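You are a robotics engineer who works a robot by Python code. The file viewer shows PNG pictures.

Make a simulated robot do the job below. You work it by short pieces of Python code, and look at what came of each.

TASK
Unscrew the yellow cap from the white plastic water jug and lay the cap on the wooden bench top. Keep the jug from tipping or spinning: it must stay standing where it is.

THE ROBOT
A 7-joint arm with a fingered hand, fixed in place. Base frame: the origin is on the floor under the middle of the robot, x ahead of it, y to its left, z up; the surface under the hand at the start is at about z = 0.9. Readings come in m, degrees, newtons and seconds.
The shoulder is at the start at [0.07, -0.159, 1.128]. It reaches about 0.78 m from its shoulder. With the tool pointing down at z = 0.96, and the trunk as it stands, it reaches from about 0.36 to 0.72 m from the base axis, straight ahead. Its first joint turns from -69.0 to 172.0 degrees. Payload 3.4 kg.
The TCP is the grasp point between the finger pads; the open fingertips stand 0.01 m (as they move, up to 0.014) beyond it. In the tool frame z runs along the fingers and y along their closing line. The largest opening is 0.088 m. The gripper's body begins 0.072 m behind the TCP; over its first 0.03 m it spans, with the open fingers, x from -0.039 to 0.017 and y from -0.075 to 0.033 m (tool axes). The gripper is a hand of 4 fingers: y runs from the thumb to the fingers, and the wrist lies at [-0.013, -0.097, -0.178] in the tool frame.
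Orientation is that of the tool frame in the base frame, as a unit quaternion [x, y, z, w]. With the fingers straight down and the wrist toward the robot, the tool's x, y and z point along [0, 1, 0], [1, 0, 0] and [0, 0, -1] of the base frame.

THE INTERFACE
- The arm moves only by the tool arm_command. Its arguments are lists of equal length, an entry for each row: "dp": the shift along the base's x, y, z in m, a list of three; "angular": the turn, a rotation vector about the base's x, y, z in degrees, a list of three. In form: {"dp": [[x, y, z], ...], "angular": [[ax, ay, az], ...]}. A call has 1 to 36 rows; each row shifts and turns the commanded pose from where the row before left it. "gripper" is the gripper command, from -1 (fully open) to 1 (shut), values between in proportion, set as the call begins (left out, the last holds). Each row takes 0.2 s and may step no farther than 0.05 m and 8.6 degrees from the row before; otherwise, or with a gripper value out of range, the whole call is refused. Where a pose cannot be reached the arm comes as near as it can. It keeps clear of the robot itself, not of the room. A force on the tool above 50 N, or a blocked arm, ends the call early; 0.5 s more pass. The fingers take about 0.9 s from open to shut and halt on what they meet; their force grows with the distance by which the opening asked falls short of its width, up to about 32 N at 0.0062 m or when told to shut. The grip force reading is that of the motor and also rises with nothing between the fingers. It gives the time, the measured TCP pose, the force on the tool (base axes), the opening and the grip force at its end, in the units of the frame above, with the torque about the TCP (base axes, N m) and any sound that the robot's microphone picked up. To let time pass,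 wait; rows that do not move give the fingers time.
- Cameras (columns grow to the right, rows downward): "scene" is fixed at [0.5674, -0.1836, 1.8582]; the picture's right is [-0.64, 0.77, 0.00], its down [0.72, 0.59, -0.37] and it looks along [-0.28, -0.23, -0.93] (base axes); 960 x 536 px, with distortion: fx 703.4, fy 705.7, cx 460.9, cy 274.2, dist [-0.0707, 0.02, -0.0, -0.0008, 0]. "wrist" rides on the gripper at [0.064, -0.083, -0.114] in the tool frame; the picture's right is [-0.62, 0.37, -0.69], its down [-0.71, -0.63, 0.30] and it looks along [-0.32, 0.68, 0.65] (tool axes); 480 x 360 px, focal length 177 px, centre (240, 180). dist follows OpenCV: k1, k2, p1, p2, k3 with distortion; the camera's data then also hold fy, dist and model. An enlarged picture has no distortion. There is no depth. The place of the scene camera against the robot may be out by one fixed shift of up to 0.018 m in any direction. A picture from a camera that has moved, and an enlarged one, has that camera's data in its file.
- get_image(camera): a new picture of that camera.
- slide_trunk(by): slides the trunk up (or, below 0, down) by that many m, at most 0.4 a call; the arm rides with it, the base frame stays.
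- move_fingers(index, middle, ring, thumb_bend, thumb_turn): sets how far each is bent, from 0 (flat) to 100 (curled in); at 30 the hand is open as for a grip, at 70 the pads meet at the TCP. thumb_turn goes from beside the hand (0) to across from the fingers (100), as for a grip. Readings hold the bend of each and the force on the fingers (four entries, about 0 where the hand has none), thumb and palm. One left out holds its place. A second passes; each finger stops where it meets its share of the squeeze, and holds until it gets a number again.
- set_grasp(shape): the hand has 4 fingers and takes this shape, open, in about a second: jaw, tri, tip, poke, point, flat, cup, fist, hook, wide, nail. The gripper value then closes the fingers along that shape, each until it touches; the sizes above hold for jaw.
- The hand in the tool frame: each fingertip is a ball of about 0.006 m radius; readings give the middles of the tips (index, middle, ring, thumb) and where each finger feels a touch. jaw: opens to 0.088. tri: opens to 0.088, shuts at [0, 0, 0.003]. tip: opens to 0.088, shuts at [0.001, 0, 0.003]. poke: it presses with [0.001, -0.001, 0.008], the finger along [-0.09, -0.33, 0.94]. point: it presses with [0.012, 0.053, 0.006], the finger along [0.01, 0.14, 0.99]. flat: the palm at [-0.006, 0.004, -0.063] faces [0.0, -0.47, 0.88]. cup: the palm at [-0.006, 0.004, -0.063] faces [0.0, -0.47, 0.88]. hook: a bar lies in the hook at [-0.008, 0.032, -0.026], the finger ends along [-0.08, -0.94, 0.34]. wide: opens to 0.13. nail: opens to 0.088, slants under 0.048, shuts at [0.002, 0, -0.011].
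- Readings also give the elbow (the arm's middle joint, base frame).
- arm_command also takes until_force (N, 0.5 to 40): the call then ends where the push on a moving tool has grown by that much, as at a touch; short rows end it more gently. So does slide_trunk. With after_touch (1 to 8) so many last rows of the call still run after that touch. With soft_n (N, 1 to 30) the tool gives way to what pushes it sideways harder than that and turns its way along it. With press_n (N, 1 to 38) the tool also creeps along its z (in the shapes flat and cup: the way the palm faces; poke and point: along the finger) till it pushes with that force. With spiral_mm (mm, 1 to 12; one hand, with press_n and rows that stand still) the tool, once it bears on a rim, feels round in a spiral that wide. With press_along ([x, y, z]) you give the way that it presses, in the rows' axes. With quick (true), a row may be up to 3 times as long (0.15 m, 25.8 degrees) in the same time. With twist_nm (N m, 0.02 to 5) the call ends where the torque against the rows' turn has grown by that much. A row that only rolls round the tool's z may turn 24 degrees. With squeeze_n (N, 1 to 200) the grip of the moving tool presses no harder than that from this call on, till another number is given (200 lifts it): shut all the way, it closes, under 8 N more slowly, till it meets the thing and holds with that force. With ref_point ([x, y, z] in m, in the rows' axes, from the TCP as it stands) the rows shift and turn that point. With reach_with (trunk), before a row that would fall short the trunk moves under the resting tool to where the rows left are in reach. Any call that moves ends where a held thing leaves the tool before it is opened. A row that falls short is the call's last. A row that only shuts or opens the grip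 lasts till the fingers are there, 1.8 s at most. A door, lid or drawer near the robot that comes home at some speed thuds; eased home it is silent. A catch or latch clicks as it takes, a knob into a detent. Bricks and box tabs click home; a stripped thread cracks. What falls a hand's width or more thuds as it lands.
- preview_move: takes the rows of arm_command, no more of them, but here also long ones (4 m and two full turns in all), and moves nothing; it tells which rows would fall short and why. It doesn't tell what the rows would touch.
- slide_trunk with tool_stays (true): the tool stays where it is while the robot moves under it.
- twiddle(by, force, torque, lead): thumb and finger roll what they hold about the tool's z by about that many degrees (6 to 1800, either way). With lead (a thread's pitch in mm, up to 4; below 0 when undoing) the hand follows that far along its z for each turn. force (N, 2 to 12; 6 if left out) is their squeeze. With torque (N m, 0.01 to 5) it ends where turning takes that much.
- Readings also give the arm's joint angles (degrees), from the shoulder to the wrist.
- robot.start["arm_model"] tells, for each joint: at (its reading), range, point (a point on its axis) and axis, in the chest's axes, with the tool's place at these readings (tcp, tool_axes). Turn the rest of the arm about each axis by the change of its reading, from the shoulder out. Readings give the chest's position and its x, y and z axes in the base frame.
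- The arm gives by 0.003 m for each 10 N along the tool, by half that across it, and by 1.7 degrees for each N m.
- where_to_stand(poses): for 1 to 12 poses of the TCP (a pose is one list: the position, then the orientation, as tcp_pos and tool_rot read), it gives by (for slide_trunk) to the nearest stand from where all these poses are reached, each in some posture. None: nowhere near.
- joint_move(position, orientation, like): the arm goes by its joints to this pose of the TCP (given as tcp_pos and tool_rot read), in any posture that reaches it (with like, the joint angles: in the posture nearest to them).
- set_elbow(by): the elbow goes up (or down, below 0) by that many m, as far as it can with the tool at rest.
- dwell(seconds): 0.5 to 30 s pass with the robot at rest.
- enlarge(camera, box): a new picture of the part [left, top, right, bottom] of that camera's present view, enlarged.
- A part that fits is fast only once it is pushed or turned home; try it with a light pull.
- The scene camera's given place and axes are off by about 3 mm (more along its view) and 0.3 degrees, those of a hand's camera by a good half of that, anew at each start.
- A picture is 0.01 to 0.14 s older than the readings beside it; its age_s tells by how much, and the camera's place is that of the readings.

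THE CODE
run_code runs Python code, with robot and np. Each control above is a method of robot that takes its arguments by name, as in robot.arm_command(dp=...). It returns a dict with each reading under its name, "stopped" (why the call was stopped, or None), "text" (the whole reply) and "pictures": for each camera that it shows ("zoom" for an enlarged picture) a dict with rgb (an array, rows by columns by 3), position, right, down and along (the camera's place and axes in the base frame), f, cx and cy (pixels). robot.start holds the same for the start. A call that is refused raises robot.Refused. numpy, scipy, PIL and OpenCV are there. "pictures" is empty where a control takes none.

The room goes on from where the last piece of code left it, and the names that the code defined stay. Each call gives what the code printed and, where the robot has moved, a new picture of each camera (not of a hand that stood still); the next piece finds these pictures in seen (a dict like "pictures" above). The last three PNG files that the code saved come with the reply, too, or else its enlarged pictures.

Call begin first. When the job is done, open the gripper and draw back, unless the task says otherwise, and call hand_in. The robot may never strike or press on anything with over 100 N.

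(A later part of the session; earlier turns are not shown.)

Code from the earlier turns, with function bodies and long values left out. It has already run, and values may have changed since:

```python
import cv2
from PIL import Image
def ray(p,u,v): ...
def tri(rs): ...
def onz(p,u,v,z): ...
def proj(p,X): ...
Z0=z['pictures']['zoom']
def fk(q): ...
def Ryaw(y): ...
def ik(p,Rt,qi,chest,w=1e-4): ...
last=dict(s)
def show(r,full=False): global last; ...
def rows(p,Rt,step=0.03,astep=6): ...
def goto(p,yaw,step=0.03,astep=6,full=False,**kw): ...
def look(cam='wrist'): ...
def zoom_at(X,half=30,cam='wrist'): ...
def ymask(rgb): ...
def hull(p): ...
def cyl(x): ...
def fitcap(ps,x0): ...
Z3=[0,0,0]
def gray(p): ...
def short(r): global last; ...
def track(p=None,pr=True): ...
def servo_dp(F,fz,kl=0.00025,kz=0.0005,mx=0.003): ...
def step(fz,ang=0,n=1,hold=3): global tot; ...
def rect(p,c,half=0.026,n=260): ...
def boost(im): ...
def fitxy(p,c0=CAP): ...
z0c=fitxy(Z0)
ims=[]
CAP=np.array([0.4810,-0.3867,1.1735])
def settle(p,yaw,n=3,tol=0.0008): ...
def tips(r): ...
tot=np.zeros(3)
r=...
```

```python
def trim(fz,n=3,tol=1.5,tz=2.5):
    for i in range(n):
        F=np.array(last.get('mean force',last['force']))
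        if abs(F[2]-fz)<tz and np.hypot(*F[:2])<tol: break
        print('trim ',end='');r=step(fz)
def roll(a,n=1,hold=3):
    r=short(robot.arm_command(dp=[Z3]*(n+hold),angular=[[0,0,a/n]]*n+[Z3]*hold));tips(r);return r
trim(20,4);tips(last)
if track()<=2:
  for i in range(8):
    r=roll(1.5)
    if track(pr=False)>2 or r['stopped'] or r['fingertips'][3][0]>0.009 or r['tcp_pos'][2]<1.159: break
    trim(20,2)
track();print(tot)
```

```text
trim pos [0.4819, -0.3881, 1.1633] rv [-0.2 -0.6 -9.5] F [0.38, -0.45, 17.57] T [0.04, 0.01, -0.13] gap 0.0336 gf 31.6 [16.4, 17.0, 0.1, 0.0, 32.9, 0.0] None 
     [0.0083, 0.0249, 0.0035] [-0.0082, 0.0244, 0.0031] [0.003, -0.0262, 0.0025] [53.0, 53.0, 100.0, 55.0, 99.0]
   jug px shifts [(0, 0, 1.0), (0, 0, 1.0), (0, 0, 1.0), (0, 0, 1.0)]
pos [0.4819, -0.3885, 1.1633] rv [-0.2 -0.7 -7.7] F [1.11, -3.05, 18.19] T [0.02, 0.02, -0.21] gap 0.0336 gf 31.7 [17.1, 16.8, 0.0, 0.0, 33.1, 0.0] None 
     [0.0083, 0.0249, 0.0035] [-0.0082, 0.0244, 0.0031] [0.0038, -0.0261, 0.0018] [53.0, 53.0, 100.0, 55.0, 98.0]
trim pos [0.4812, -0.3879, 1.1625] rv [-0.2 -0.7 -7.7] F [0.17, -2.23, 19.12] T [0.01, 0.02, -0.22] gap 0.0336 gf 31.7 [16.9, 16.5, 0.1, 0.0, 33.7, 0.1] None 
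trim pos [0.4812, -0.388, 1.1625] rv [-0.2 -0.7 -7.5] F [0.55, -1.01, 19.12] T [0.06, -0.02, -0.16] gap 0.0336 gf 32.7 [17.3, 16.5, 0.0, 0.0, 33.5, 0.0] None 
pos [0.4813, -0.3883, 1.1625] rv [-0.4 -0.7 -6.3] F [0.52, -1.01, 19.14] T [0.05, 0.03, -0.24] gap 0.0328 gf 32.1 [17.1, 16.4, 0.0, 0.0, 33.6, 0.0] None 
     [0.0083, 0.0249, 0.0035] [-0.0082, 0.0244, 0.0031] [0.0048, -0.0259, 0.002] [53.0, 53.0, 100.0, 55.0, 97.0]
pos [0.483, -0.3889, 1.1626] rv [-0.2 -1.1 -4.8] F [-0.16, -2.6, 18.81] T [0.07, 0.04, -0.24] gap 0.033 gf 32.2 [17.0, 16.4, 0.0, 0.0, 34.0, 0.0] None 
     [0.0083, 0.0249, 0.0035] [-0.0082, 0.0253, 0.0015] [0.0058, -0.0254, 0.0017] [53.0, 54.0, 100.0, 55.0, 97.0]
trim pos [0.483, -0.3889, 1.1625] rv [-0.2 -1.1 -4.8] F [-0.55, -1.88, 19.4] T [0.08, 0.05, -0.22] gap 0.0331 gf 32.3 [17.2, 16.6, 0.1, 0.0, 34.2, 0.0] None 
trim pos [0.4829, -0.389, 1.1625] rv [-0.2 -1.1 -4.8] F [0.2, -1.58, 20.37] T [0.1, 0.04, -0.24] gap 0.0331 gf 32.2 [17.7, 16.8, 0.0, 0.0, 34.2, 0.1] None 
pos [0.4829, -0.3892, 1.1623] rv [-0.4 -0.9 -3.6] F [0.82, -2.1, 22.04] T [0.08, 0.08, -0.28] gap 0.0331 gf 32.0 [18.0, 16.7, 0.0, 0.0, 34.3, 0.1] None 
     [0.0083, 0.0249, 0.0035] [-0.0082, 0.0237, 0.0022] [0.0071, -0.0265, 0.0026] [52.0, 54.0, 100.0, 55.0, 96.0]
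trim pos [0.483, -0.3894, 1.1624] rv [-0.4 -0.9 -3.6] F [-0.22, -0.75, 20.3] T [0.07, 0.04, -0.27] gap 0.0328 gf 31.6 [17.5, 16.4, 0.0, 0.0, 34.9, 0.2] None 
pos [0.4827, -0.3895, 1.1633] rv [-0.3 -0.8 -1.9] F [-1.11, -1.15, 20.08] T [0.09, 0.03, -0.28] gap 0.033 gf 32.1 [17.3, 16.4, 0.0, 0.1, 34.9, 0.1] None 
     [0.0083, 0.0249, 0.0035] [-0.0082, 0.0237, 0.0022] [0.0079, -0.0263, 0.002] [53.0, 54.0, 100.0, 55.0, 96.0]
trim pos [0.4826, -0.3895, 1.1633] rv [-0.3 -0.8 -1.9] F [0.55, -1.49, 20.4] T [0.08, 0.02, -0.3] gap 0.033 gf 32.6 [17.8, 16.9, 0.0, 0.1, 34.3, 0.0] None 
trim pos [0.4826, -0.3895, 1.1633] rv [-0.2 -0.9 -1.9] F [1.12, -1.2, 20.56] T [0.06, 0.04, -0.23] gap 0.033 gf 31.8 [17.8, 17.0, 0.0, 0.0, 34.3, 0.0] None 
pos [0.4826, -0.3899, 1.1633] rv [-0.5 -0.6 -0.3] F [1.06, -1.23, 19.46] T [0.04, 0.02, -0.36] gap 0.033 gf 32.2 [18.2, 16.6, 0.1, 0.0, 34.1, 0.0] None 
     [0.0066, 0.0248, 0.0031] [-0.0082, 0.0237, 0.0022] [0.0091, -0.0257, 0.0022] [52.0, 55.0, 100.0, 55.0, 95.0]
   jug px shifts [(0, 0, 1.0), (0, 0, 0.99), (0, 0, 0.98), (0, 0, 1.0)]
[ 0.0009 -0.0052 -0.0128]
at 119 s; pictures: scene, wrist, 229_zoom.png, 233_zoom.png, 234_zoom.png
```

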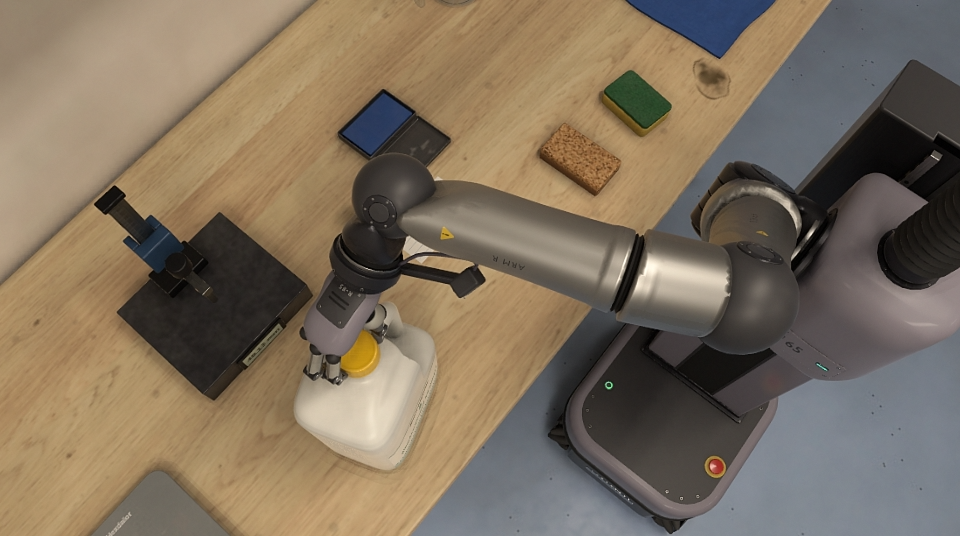

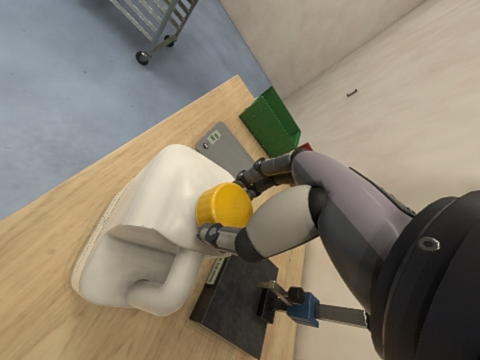

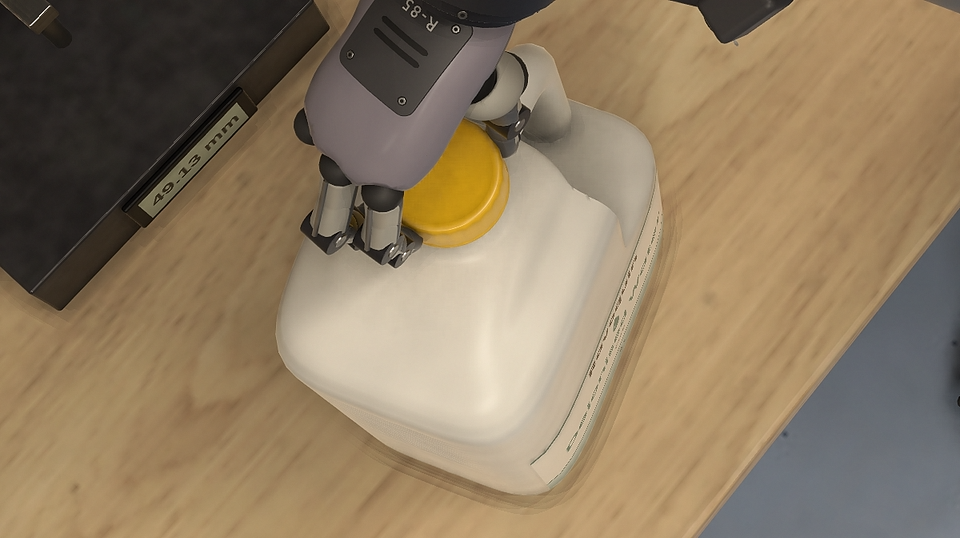

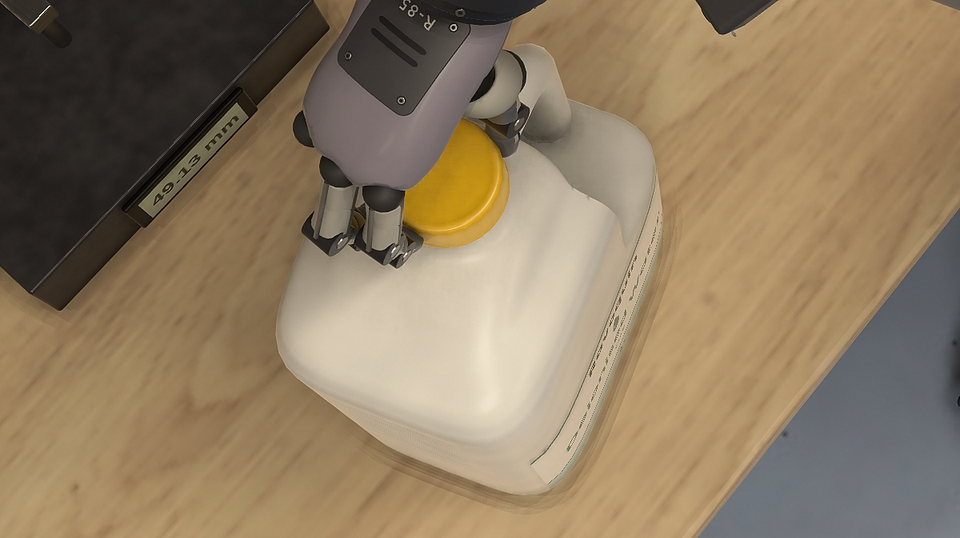

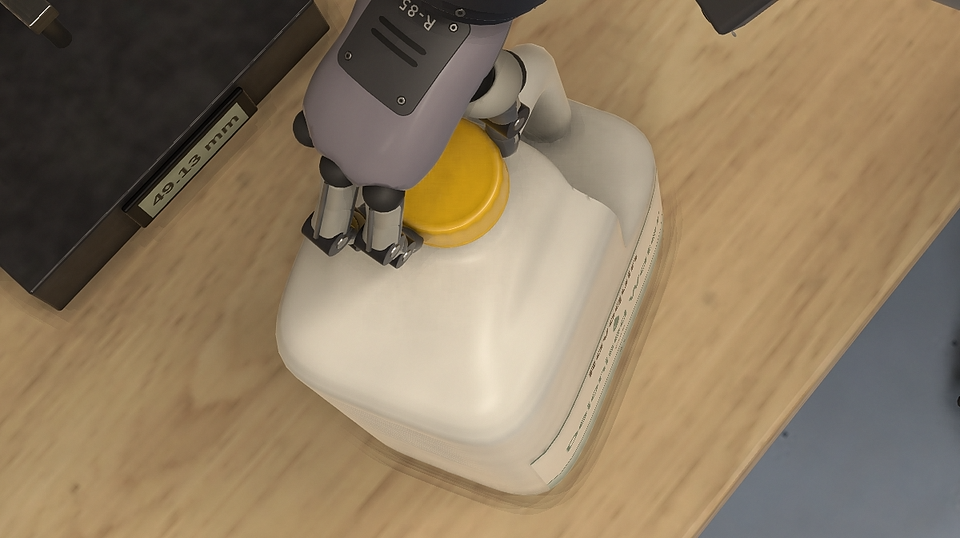

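```python
for i in range(6):
    r=step(19,-1.8,2,2);tips(r)
    if r['fingertips'][3][0]<0.0015: break
trim(10,5,1.2,1.5);tips(last)
track()
for i in range(4):
    r=roll(1.5)
    if track(pr=False)>2 or r['stopped'] or r['fingertips'][3][0]>0.007 or r['torque'][2]<-0.45: break
    trim(10,2)
track();print(tot)
```

```text
pos [0.4826, -0.3898, 1.1634] rv [-0.4 -0.7 -1.9] F [0.75, -0.57, 18.11] T [0.06, 0.03, -0.14] gap 0.033 gf 31.9 [17.7, 16.8, 0.0, 0.0, 34.0, 0.0] None 
     [0.0086, 0.0259, 0.0031] [-0.0082, 0.0237, 0.0022] [0.0082, -0.026, 0.0025] [52.0, 54.0, 100.0, 55.0, 95.0]
pos [0.4825, -0.3894, 1.1634] rv [-0.4 -0.6 -3.8] F [0.54, -0.17, 18.48] T [0.07, 0.01, -0.09] gap 0.033 gf 32.5 [17.5, 18.1, 0.0, 0.0, 34.8, 0.0] None 
     [0.0086, 0.0259, 0.0031] [-0.0082, 0.0237, 0.0022] [0.0067, -0.0262, 0.0025] [52.0, 54.0, 100.0, 55.0, 96.0]
pos [0.4826, -0.3893, 1.1633] rv [-0.1 -0.7 -5. ] F [-0.31, 1.08, 18.14] T [0.02, 0.02, -0.01] gap 0.0328 gf 31.7 [16.1, 18.3, 0.0, 0.0, 35.0, 0.0] None 
     [0.0086, 0.0259, 0.0031] [-0.007, 0.0234, 0.002] [0.0067, -0.0262, 0.0025] [53.0, 54.0, 100.0, 55.0, 96.0]
pos [0.4827, -0.3886, 1.1641] rv [-0.2 -0.5 -6.8] F [-0.7, 1.25, 17.58] T [0.07, -0.01, 0.0] gap 0.0329 gf 32.4 [15.3, 18.4, 0.0, 0.0, 34.9, 0.1] None 
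     [0.0086, 0.0259, 0.0031] [-0.007, 0.0234, 0.002] [0.0053, -0.0256, 0.0022] [53.0, 54.0, 100.0, 55.0, 97.0]
pos [0.482, -0.3879, 1.1624] rv [-0.2 -0.7 -8.9] F [0.83, 0.92, 22.11] T [0.05, 0.03, 0.0] gap 0.0332 gf 32.0 [16.2, 18.8, 0.0, 0.0, 34.3, 0.1] None 
     [0.0086, 0.0259, 0.0031] [-0.0073, 0.0251, 0.0026] [0.0042, -0.0261, 0.0019] [53.0, 53.0, 100.0, 55.0, 98.0]
pos [0.482, -0.3876, 1.1627] rv [ -0.2  -0.8 -10.3] F [-0.45, 2.58, 18.73] T [0.06, 0.04, 0.06] gap 0.033 gf 31.9 [15.5, 18.7, 0.1, 0.0, 34.4, 0.0] None 
     [0.0082, 0.0249, 0.0032] [-0.0066, 0.0254, 0.0037] [0.0033, -0.0258, 0.0022] [53.0, 53.0, 100.0, 55.0, 98.0]
trim pos [0.481, -0.388, 1.1636] rv [  0.1  -0.7 -10.4] F [-0.21, 2.36, 14.08] T [0.05, 0.02, 0.09] gap 0.033 gf 32.1 [15.5, 18.1, 0.1, 0.0, 34.2, 0.0] None 
trim pos [0.4812, -0.388, 1.1637] rv [  0.1  -0.6 -10.4] F [-1.51, 2.2, 11.9] T [0.02, 0.01, 0.01] gap 0.0329 gf 32.2 [15.0, 17.5, 0.1, 0.1, 34.3, 0.0] None 
trim pos [0.4811, -0.3879, 1.164] rv [  0.   -0.5 -10.4] F [-1.13, 1.15, 9.75] T [0.01, 0.02, 0.01] gap 0.0329 gf 31.7 [15.4, 17.6, 0.0, 0.0, 33.6, 0.0] None 
trim pos [0.4811, -0.3877, 1.164] rv [  0.   -0.5 -10.6] F [0.04, 0.3, 8.48] T [0.03, -0.01, 0.0] gap 0.033 gf 32.1 [15.3, 17.8, 0.0, 0.1, 33.4, 0.0] None 
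trim pos [0.481, -0.3877, 1.1638] rv [  0.   -0.6 -10.6] F [1.22, 0.08, 10.32] T [0.02, -0.05, -0.03] gap 0.033 gf 31.7 [15.6, 18.2, 0.0, 0.0, 32.9, 0.0] None 
     [0.0082, 0.0249, 0.0032] [-0.0066, 0.0254, 0.0037] [0.0033, -0.0258, 0.0022] [53.0, 53.0, 100.0, 55.0, 99.0]
   jug px shifts [(0, 0, 1.0), (0, 0, 1.0), (0, 0, 1.0), (0, 0, 1.0)]
pos [0.481, -0.3878, 1.1638] rv [-0.1 -0.6 -9.1] F [0.9, 0.29, 10.57] T [-0.01, 0.01, -0.12] gap 0.033 gf 31.7 [16.1, 17.6, 0.1, 0.1, 32.9, 0.1] None 
     [0.0081, 0.0248, 0.0029] [-0.0066, 0.0254, 0.0037] [0.0033, -0.0258, 0.0022] [53.0, 53.0, 100.0, 55.0, 98.0]
pos [0.4811, -0.3879, 1.1638] rv [-0.1 -0.2 -7.9] F [0.67, -0.71, 10.66] T [0.04, -0.04, -0.16] gap 0.033 gf 31.6 [16.4, 16.6, 0.0, 0.1, 32.4, 0.1] None 
     [0.0081, 0.0248, 0.0029] [-0.0066, 0.0254, 0.0037] [0.0043, -0.0265, 0.0023] [53.0, 53.0, 100.0, 55.0, 98.0]
pos [0.4812, -0.3876, 1.1638] rv [-0.1 -0.6 -6.6] F [0.51, -0.33, 10.69] T [0.01, 0.01, -0.12] gap 0.0333 gf 32.1 [15.6, 15.3, 0.0, 0.0, 31.9, 0.0] None 
     [0.0081, 0.0248, 0.0029] [-0.0093, 0.0248, 0.0029] [0.0043, -0.0265, 0.0023] [53.0, 54.0, 100.0, 55.0, 98.0]
pos [0.4811, -0.3875, 1.1638] rv [-0.2 -0.6 -5.1] F [1.59, 0.47, 10.29] T [0.02, 0.02, -0.26] gap 0.0331 gf 31.8 [16.1, 15.5, 0.0, 0.0, 32.2, 0.0] None 
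     [0.007, 0.0254, 0.0031] [-0.0086, 0.0249, 0.0015] [0.0043, -0.0265, 0.0023] [53.0, 54.0, 100.0, 55.0, 98.0]
trim pos [0.4812, -0.388, 1.1638] rv [-0.2 -0.6 -5.5] F [0.52, -0.31, 10.09] T [0.02, 0.03, -0.41] gap 0.0329 gf 32.0 [16.4, 17.3, 0.0, 0.1, 33.9, 0.0] None 
   jug px shifts [(0, 0, 1.0), (0, 0, 0.99), (0, 0, 0.99), (0, 0, 1.0)]
[ 0.0011 -0.0026 -0.0076]
at 133 s; pictures: scene, wrist, 253_zoom.png, 255_zoom.png, 257_zoom.png
```

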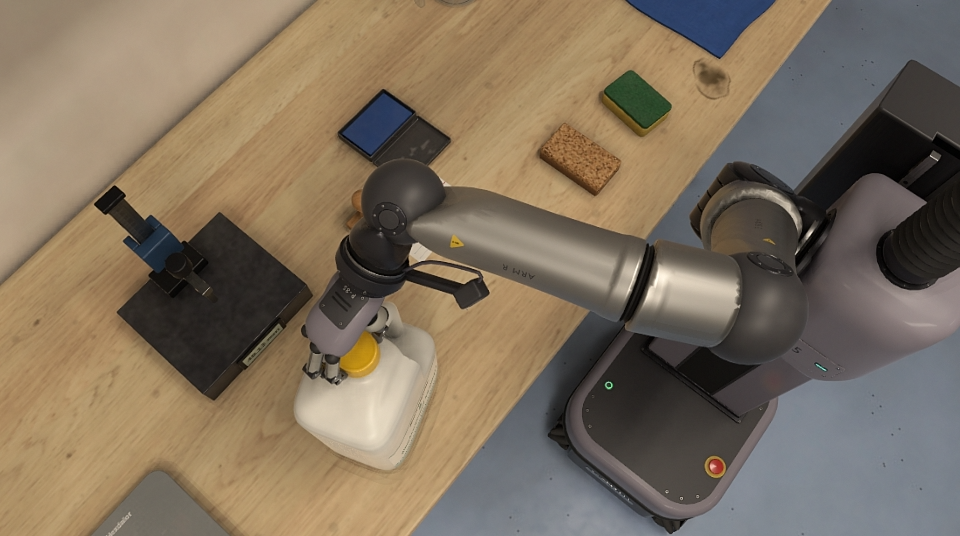

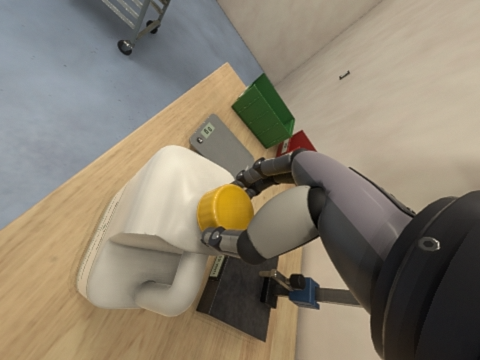

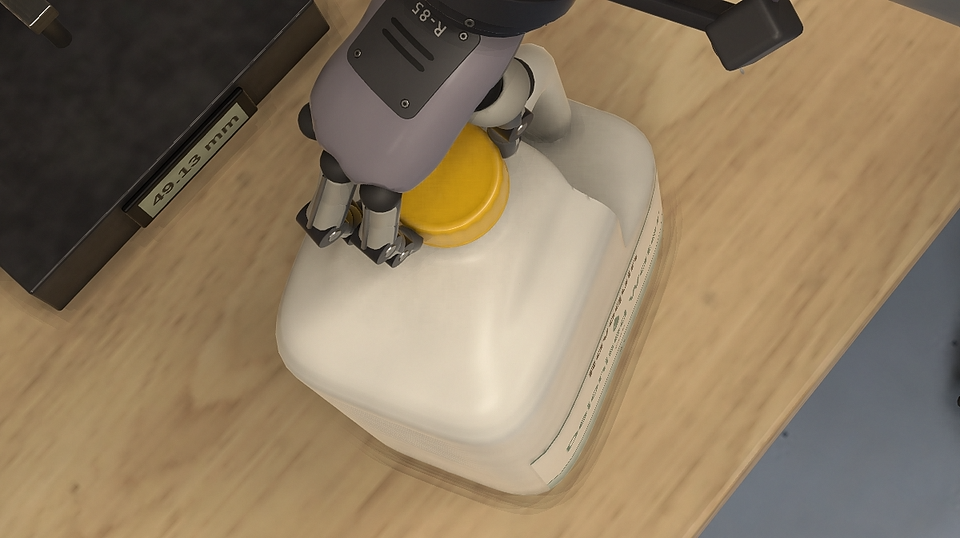

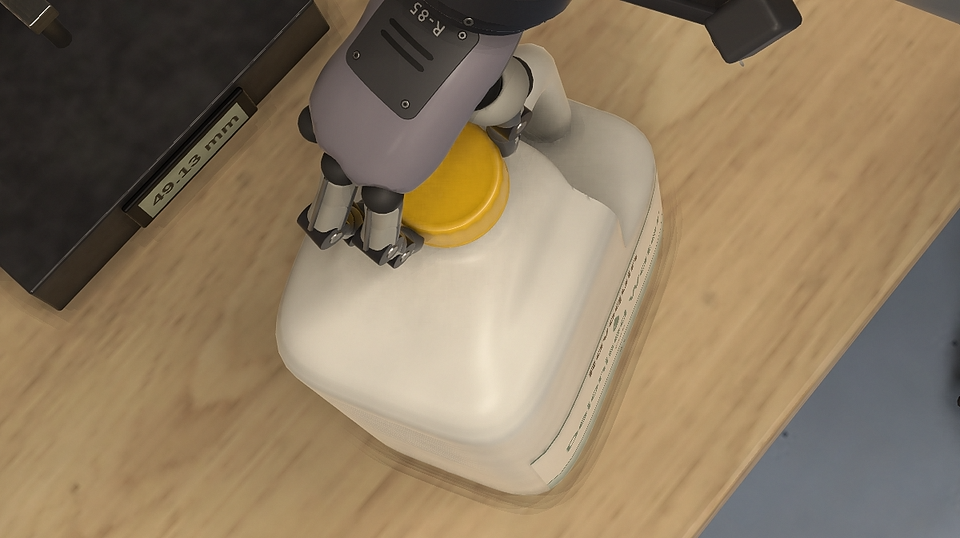

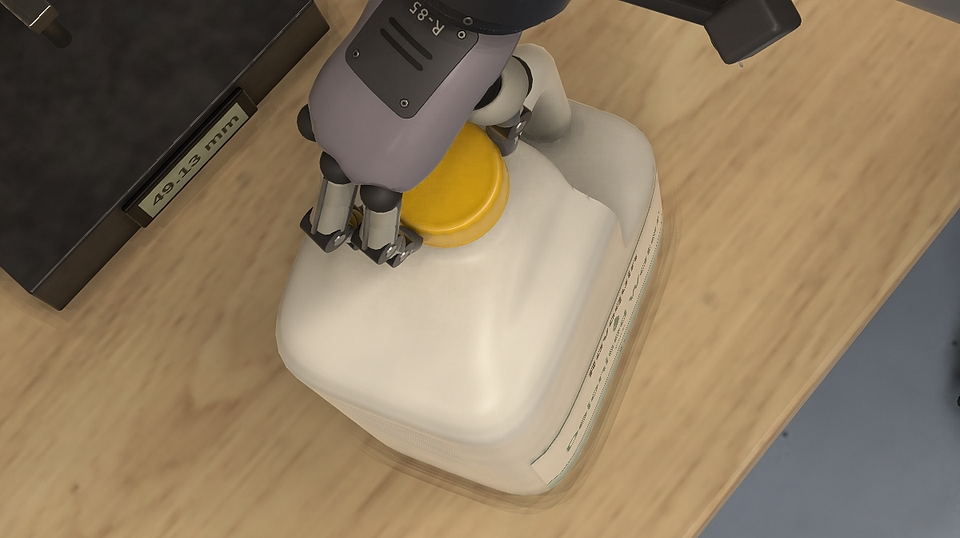

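```python
r=short(robot.dwell(seconds=1));tips(r)
for i in range(10):
    if track(pr=False)>2: break
    trim(10,2,1.2,2)
    r=roll(1.0)
    if track(pr=False)>2 or r['stopped'] or r['fingertips'][3][0]>0.009 or r['torque'][2]<-1.1: break
track();print(tot)
```

```text
pos [0.4812, -0.388, 1.1638] rv [-0.2 -0.6 -5.5] F [0.39, -0.86, 9.97] T [0.02, 0.01, -0.45] gap 0.0329 gf 31.7 [16.2, 17.5, 0.0, 0.0, 33.8, 0.0] None 
     [0.0075, 0.0244, 0.0024] [-0.0069, 0.0252, 0.0025] [0.0043, -0.0265, 0.0023] [53.0, 53.0, 100.0, 55.0, 98.0]
pos [0.4812, -0.388, 1.1638] rv [ 0.  -0.6 -4.9] F [-0.45, -1.22, 10.18] T [0.01, 0.03, -0.53] gap 0.033 gf 31.6 [15.3, 17.3, 0.0, 0.1, 34.1, 0.1] None 
     [0.0075, 0.0244, 0.0024] [-0.0069, 0.0252, 0.0025] [0.0043, -0.0265, 0.0023] [53.0, 53.0, 100.0, 55.0, 98.0]
trim pos [0.4812, -0.3877, 1.1639] rv [ 0.  -0.6 -4.9] F [0.09, 0.15, 10.24] T [0.04, 0.04, -0.54] gap 0.033 gf 31.9 [15.0, 17.9, 0.0, 0.0, 34.0, 0.1] None 
pos [0.4811, -0.3876, 1.1639] rv [-0.2 -0.4 -3.8] F [0.73, -0.25, 10.43] T [0.02, 0.02, -0.53] gap 0.033 gf 32.3 [15.1, 17.9, 0.0, 0.0, 33.8, 0.1] None 
     [0.0075, 0.0244, 0.0024] [-0.0069, 0.0252, 0.0025] [0.0035, -0.0262, 0.003] [53.0, 53.0, 100.0, 55.0, 99.0]
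pos [0.4811, -0.3876, 1.1639] rv [ 0.2 -0.5 -2.7] F [0.94, -0.05, 10.28] T [0.02, -0.01, -0.53] gap 0.033 gf 31.6 [15.1, 18.1, 0.1, 0.0, 33.9, 0.0] None 
     [0.0075, 0.0244, 0.0024] [-0.0069, 0.0252, 0.0025] [0.0035, -0.0262, 0.003] [53.0, 53.0, 100.0, 55.0, 99.0]
pos [0.4813, -0.3877, 1.1639] rv [-0.1 -0.4 -1.6] F [-0.09, 1.59, 9.91] T [-0.02, -0.01, -0.51] gap 0.0327 gf 32.2 [14.6, 17.3, 0.1, 0.0, 34.1, 0.0] None 
     [0.0075, 0.0244, 0.0024] [-0.0069, 0.0252, 0.0025] [0.0035, -0.0262, 0.003] [53.0, 53.0, 100.0, 55.0, 99.0]
trim pos [0.4812, -0.3876, 1.1639] rv [ 0.  -0.5 -1.8] F [-0.02, 0.36, 9.97] T [0.03, 0.0, -0.55] gap 0.0327 gf 32.0 [14.7, 17.9, 0.0, 0.0, 33.7, 0.0] None 
pos [0.4813, -0.3876, 1.1639] rv [ 0.  -0.5 -0.3] F [-0.3, 0.8, 10.15] T [0.0, 0.0, -0.51] gap 0.0327 gf 31.8 [14.4, 17.5, 0.0, 0.0, 34.0, 0.1] None 
     [0.0075, 0.0244, 0.0024] [-0.0069, 0.0252, 0.0025] [0.0035, -0.0262, 0.003] [53.0, 53.0, 100.0, 55.0, 99.0]
pos [0.4822, -0.3881, 1.1653] rv [ 0.  -0.6  0.3] F [-1.12, 1.34, 10.01] T [0.0, 0.02, -0.43] gap 0.0325 gf 31.9 [13.9, 17.7, 0.1, 0.0, 34.1, 0.0] None 
     [0.0086, 0.0244, 0.0028] [-0.0069, 0.0252, 0.0025] [0.0018, -0.027, 0.002] [53.0, 53.0, 100.0, 55.0, 99.0]
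trim pos [0.4819, -0.3864, 1.163] rv [-0.2 -0.6  0.6] F [-1.28, 2.64, 9.87] T [-0.01, 0.05, -0.3] gap 0.0324 gf 31.7 [12.7, 18.1, 0.0, 0.1, 33.6, 0.0] None 
trim pos [0.4818, -0.3863, 1.163] rv [-0.2 -0.3  1.5] F [-0.68, 2.3, 10.91] T [0.02, 0.01, 0.02] gap 0.0327 gf 32.0 [13.4, 17.4, 0.0, 0.1, 31.5, 0.0] None 
pos [0.4819, -0.3868, 1.1629] rv [ 0.1 -0.4  2.6] F [0.79, 1.42, 10.57] T [-0.03, 0.03, 0.1] gap 0.0328 gf 32.1 [14.0, 17.5, 0.0, 0.0, 31.3, 0.0] None 
     [0.0092, 0.0238, 0.0023] [-0.0081, 0.0254, 0.0032] [0.0, -0.0271, 0.0014] [54.0, 53.0, 100.0, 55.0, 100.0]
trim pos [0.482, -0.3868, 1.1629] rv [ 0.  -0.5  2.8] F [0.85, -0.51, 10.93] T [-0.01, 0.05, 0.24] gap 0.0328 gf 32.3 [14.7, 17.1, 0.1, 0.0, 30.6, 0.0] None 
pos [0.4822, -0.3868, 1.1629] rv [-0.2 -0.4  3.8] F [0.32, -0.09, 10.99] T [0.02, 0.04, 0.23] gap 0.0331 gf 31.4 [15.2, 16.6, 0.1, 0.0, 30.4, 0.0] None 
     [0.0087, 0.0242, 0.0032] [-0.0081, 0.0254, 0.0032] [0.002, -0.0272, 0.001] [54.0, 53.0, 100.0, 55.0, 99.0]
pos [0.4825, -0.3863, 1.1635] rv [ 0.2 -0.3  5. ] F [1.45, -0.97, 10.44] T [0.06, 0.05, 0.2] gap 0.0331 gf 32.0 [15.4, 16.2, 0.1, 0.0, 29.9, 0.1] None 
     [0.0087, 0.0242, 0.0032] [-0.008, 0.0252, 0.0012] [0.002, -0.0272, 0.001] [54.0, 53.0, 100.0, 55.0, 99.0]
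trim pos [0.4825, -0.3863, 1.1635] rv [ 0.2 -0.3  4.9] F [0.24, -0.79, 10.35] T [0.01, 0.04, 0.22] gap 0.0331 gf 32.1 [15.3, 16.3, 0.1, 0.0, 30.0, 0.0] None 
pos [0.4825, -0.3866, 1.1636] rv [ 0.1 -0.4  5.4] F [1.37, -0.26, 8.57] T [-0.01, 0.06, 0.19] gap 0.0331 gf 32.5 [15.6, 16.0, 0.1, 0.0, 29.6, 0.0] None 
     [0.0087, 0.0242, 0.0032] [-0.008, 0.0252, 0.0012] [0.0028, -0.0266, 0.0025] [53.0, 53.0, 100.0, 55.0, 99.0]
   jug px shifts [(0, 0, 1.0), (0, 0, 0.99), (0, 0, 0.97), (0, 0, 1.0)]
[ 0.0009 -0.0014 -0.0071]
at 149 s; pictures: scene, wrist, 292_zoom.png, 295_zoom.png, 296_zoom.png
```

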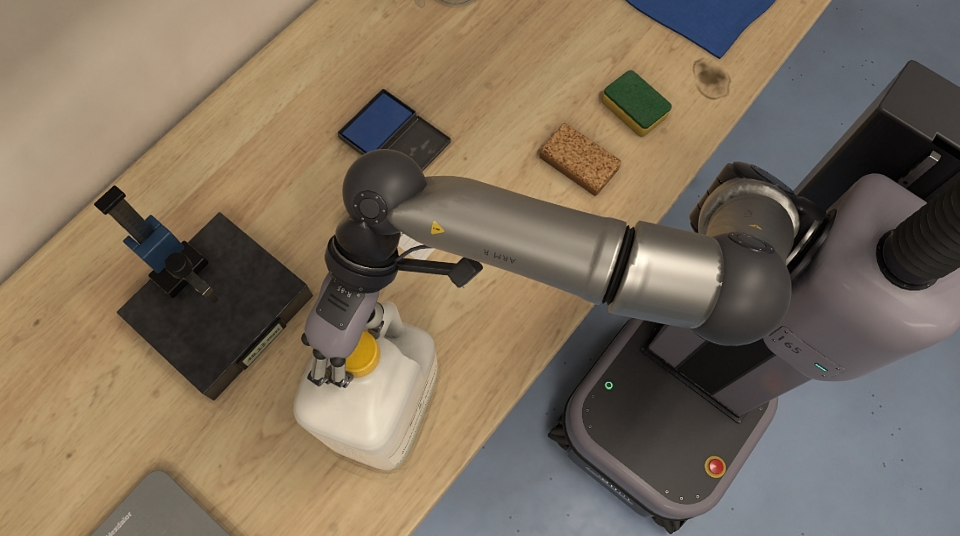

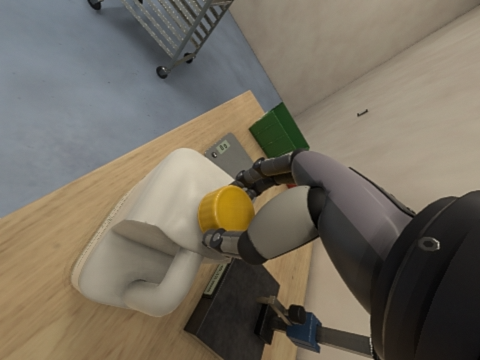

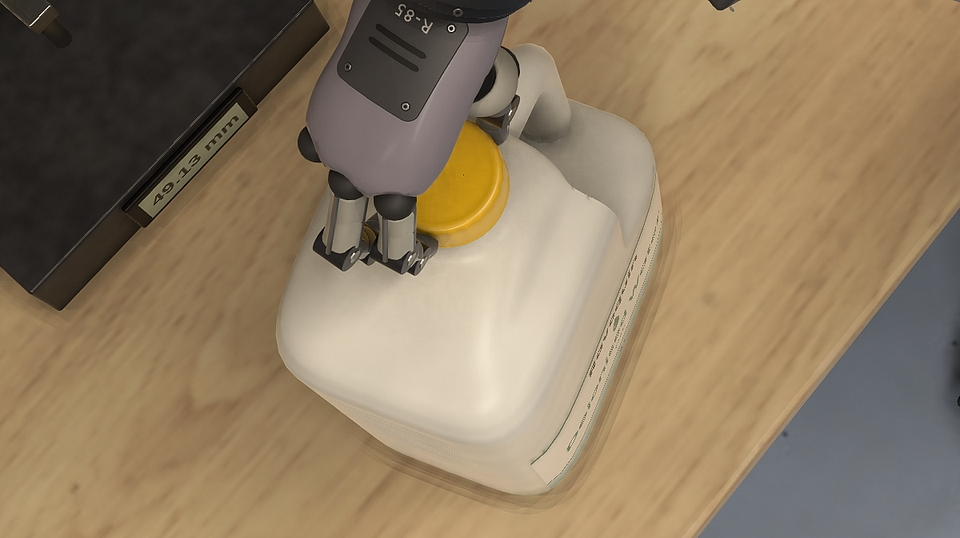

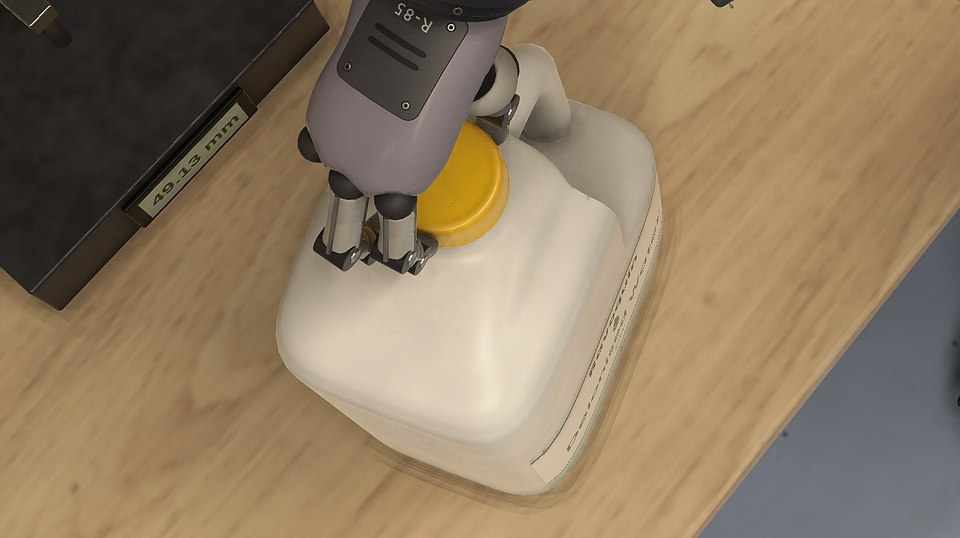

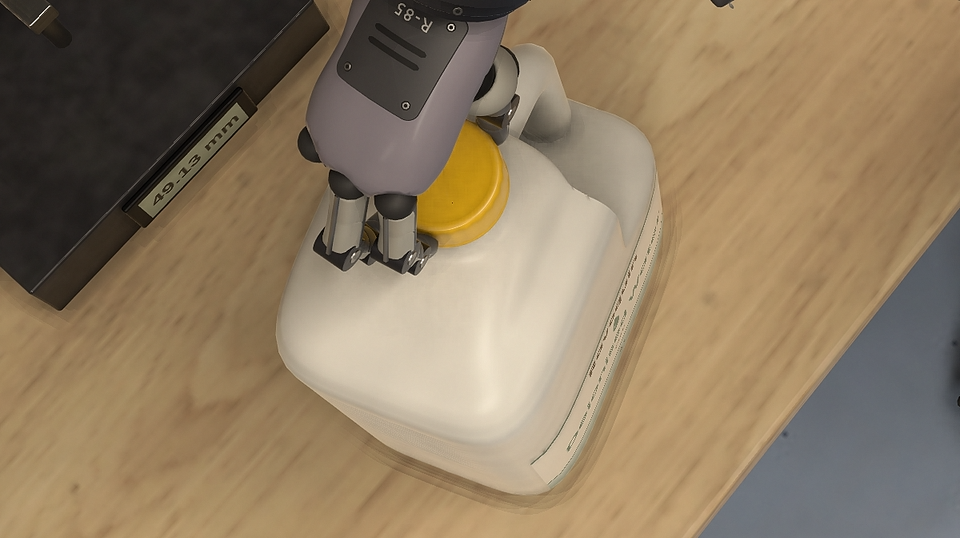

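```python
for i in range(14):
    trim(10,1,1.5,2.5)
    r=roll(2.0,2,2)
    if track(pr=False)>2 or r['stopped'] or abs(r['fingertips'][3][0])>0.010 or r['torque'][2]<-0.9: break
track();print(tot)
```

```text
pos [0.4827, -0.3868, 1.1634] rv [ 0.1 -0.2  7.5] F [1.18, -0.4, 10.38] T [-0.01, 0.02, 0.11] gap 0.0329 gf 31.7 [15.7, 15.2, 0.1, 0.0, 29.5, 0.0] None 
     [0.0067, 0.0241, 0.0025] [-0.0086, 0.0235, 0.0019] [0.0049, -0.026, 0.0018] [53.0, 54.0, 100.0, 55.0, 98.0]
pos [0.4828, -0.3871, 1.1633] rv [-0.2 -0.3  9.5] F [0.55, -1.73, 10.58] T [-0.01, 0.02, 0.08] gap 0.0328 gf 31.3 [15.8, 15.2, 0.0, 0.0, 29.9, 0.0] None 
     [0.0067, 0.0241, 0.0025] [-0.0088, 0.0241, 0.0016] [0.0047, -0.0267, 0.0019] [53.0, 54.0, 100.0, 55.0, 97.0]
trim pos [0.4828, -0.3868, 1.1635] rv [ 0.  -0.2  9.4] F [0.33, -0.43, 9.11] T [0.0, -0.01, -0.01] gap 0.0328 gf 31.7 [15.6, 15.5, 0.1, 0.1, 31.2, 0.0] None 
pos [0.4827, -0.3868, 1.1633] rv [-0.2 -0.5 10.9] F [0.38, -0.62, 10.57] T [0.01, 0.07, -0.13] gap 0.0333 gf 31.8 [15.8, 15.4, 0.1, 0.1, 31.5, 0.0] None 
     [0.0067, 0.0241, 0.0025] [-0.0088, 0.0241, 0.0016] [0.0048, -0.0267, 0.0018] [53.0, 54.0, 100.0, 55.0, 98.0]
pos [0.4831, -0.3867, 1.1637] rv [-0.2 -0.2 12.9] F [-0.04, -0.06, 9.11] T [0.06, 0.05, -0.23] gap 0.0333 gf 32.0 [15.4, 16.3, 0.0, 0.0, 32.6, 0.0] None 
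     [0.0067, 0.0241, 0.0025] [-0.0088, 0.0241, 0.0016] [0.0048, -0.0267, 0.0018] [53.0, 54.0, 100.0, 55.0, 98.0]
pos [0.4827, -0.3862, 1.1639] rv [-0.2 -0.5 15. ] F [-1.72, 1.73, 8.5] T [0.02, 0.03, -0.11] gap 0.033 gf 32.0 [13.8, 18.5, 0.0, 0.1, 34.6, 0.1] None 
     [0.0085, 0.0249, 0.0035] [-0.0073, 0.0252, 0.0034] [0.0012, -0.0275, 0.0018] [53.0, 53.0, 100.0, 55.0, 100.0]
trim pos [0.4814, -0.3865, 1.1634] rv [-0.2 -0.6 15.3] F [-3.19, 3.34, 9.65] T [-0.01, 0.01, 0.04] gap 0.032 gf 31.9 [16.2, 15.3, 0.0, 0.0, 31.5, 0.0] None 
pos [0.4814, -0.3869, 1.1642] rv [ 0.  -0.5 17.6] F [-0.91, 0.56, 10.01] T [0.0, 0.02, 0.06] gap 0.0327 gf 32.1 [16.0, 14.8, 0.1, 0.1, 31.0, 0.1] None 
     [0.0072, 0.0246, 0.003] [-0.0101, 0.0243, 0.002] [0.0027, -0.0265, 0.0018] [53.0, 54.0, 100.0, 55.0, 98.0]
pos [0.4813, -0.3872, 1.1641] rv [ 0.  -0.5 19.4] F [0.52, -0.47, 11.08] T [0.05, 0.05, 0.0] gap 0.0328 gf 31.9 [16.3, 14.9, 0.0, 0.1, 30.4, 0.0] None 
     [0.0056, 0.0244, 0.004] [-0.0098, 0.0239, 0.0025] [0.0036, -0.0264, 0.0016] [53.0, 54.0, 100.0, 55.0, 98.0]
pos [0.4813, -0.387, 1.1641] rv [-0.2 -0.3 21.3] F [0.58, -0.68, 10.48] T [0.01, 0.01, -0.08] gap 0.0328 gf 31.7 [15.9, 15.1, 0.1, 0.1, 30.7, 0.0] None 
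     [0.0056, 0.0244, 0.004] [-0.0098, 0.0239, 0.0025] [0.0036, -0.0264, 0.0016] [53.0, 54.0, 100.0, 55.0, 98.0]
pos [0.4809, -0.3867, 1.1642] rv [-0.2 -0.5 23.3] F [-0.15, 1.06, 10.26] T [0.02, 0.05, -0.06] gap 0.0327 gf 31.8 [15.9, 18.1, 0.0, 0.0, 32.9, 0.1] None 
     [0.0072, 0.0248, 0.0037] [-0.0085, 0.0236, 0.002] [0.0017, -0.0268, 0.0018] [53.0, 54.0, 100.0, 55.0, 99.0]
pos [0.4809, -0.3868, 1.1634] rv [ 0.2 -0.5 25.4] F [-1.89, 1.97, 9.86] T [0.02, -0.03, -0.04] gap 0.0323 gf 31.8 [15.7, 18.4, 0.0, 0.1, 34.1, 0.0] None 
     [0.0072, 0.0248, 0.0037] [-0.0067, 0.0256, 0.0016] [0.0009, -0.0273, 0.0013] [53.0, 53.0, 100.0, 55.0, 100.0]
trim pos [0.481, -0.3869, 1.1634] rv [ 0.1 -0.4 25.4] F [-0.93, 0.46, 9.95] T [-0.02, 0.01, 0.03] gap 0.0323 gf 32.5 [15.8, 18.4, 0.1, 0.0, 33.4, 0.0] None 
pos [0.4812, -0.3873, 1.1634] rv [-0.2 -0.7 27.5] F [1.15, -1.01, 11.25] T [-0.04, 0.03, 0.01] gap 0.0329 gf 31.6 [16.6, 17.0, 0.0, 0.0, 31.8, 0.0] None 
     [0.0072, 0.0248, 0.0037] [-0.0067, 0.0256, 0.0016] [0.0023, -0.0262, 0.0019] [53.0, 53.0, 100.0, 55.0, 99.0]
trim pos [0.4818, -0.3869, 1.1636] rv [-0.2 -0.7 27.5] F [1.02, -1.07, 11.01] T [0.0, 0.04, 0.09] gap 0.033 gf 31.8 [17.0, 17.2, 0.1, 0.0, 32.4, 0.0] None 
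pos [0.482, -0.3874, 1.1635] rv [ 0.2 -0.3 29.3] F [1.67, -1.4, 11.18] T [0.01, -0.02, 0.02] gap 0.0332 gf 32.5 [17.0, 17.0, 0.0, 0.0, 32.0, 0.0] None 
     [0.0069, 0.0251, 0.0032] [-0.0067, 0.0256, 0.0016] [0.0041, -0.0267, 0.0022] [53.0, 53.0, 100.0, 55.0, 98.0]
trim pos [0.4818, -0.3865, 1.1636] rv [ 0.2 -0.4 29.5] F [0.42, -0.87, 9.89] T [-0.01, 0.0, 0.0] gap 0.0332 gf 31.8 [17.3, 16.7, 0.0, 0.0, 31.9, 0.0] None 
pos [0.4821, -0.3867, 1.1636] rv [ 0.  -0.3 31.4] F [0.8, -0.65, 9.53] T [-0.01, 0.03, -0.01] gap 0.0332 gf 32.0 [16.9, 15.9, 0.0, 0.0, 31.6, 0.1] None 
     [0.0069, 0.0251, 0.0032] [-0.0082, 0.0249, 0.0016] [0.0052, -0.0261, 0.0029] [53.0, 54.0, 100.0, 55.0, 97.0]
pos [0.4815, -0.3863, 1.1637] rv [-0.2 -0.2 33.3] F [-0.24, -0.15, 8.81] T [0.01, -0.02, -0.05] gap 0.0325 gf 32.3 [14.9, 16.8, 0.1, 0.1, 32.8, 0.0] None 
     [0.0093, 0.0243, 0.0035] [-0.0072, 0.0248, 0.0019] [0.0035, -0.0266, 0.002] [53.0, 53.0, 100.0, 55.0, 99.0]
   jug px shifts [(0, 0, 0.99), (0, 0, 0.99), (1, -1, 0.94), (0, 0, 1.0)]
[ 0.0008 -0.0015 -0.0065]
at 167 s; pictures: scene, wrist, 328_zoom.png, 330_zoom.png, 331_zoom.png
```

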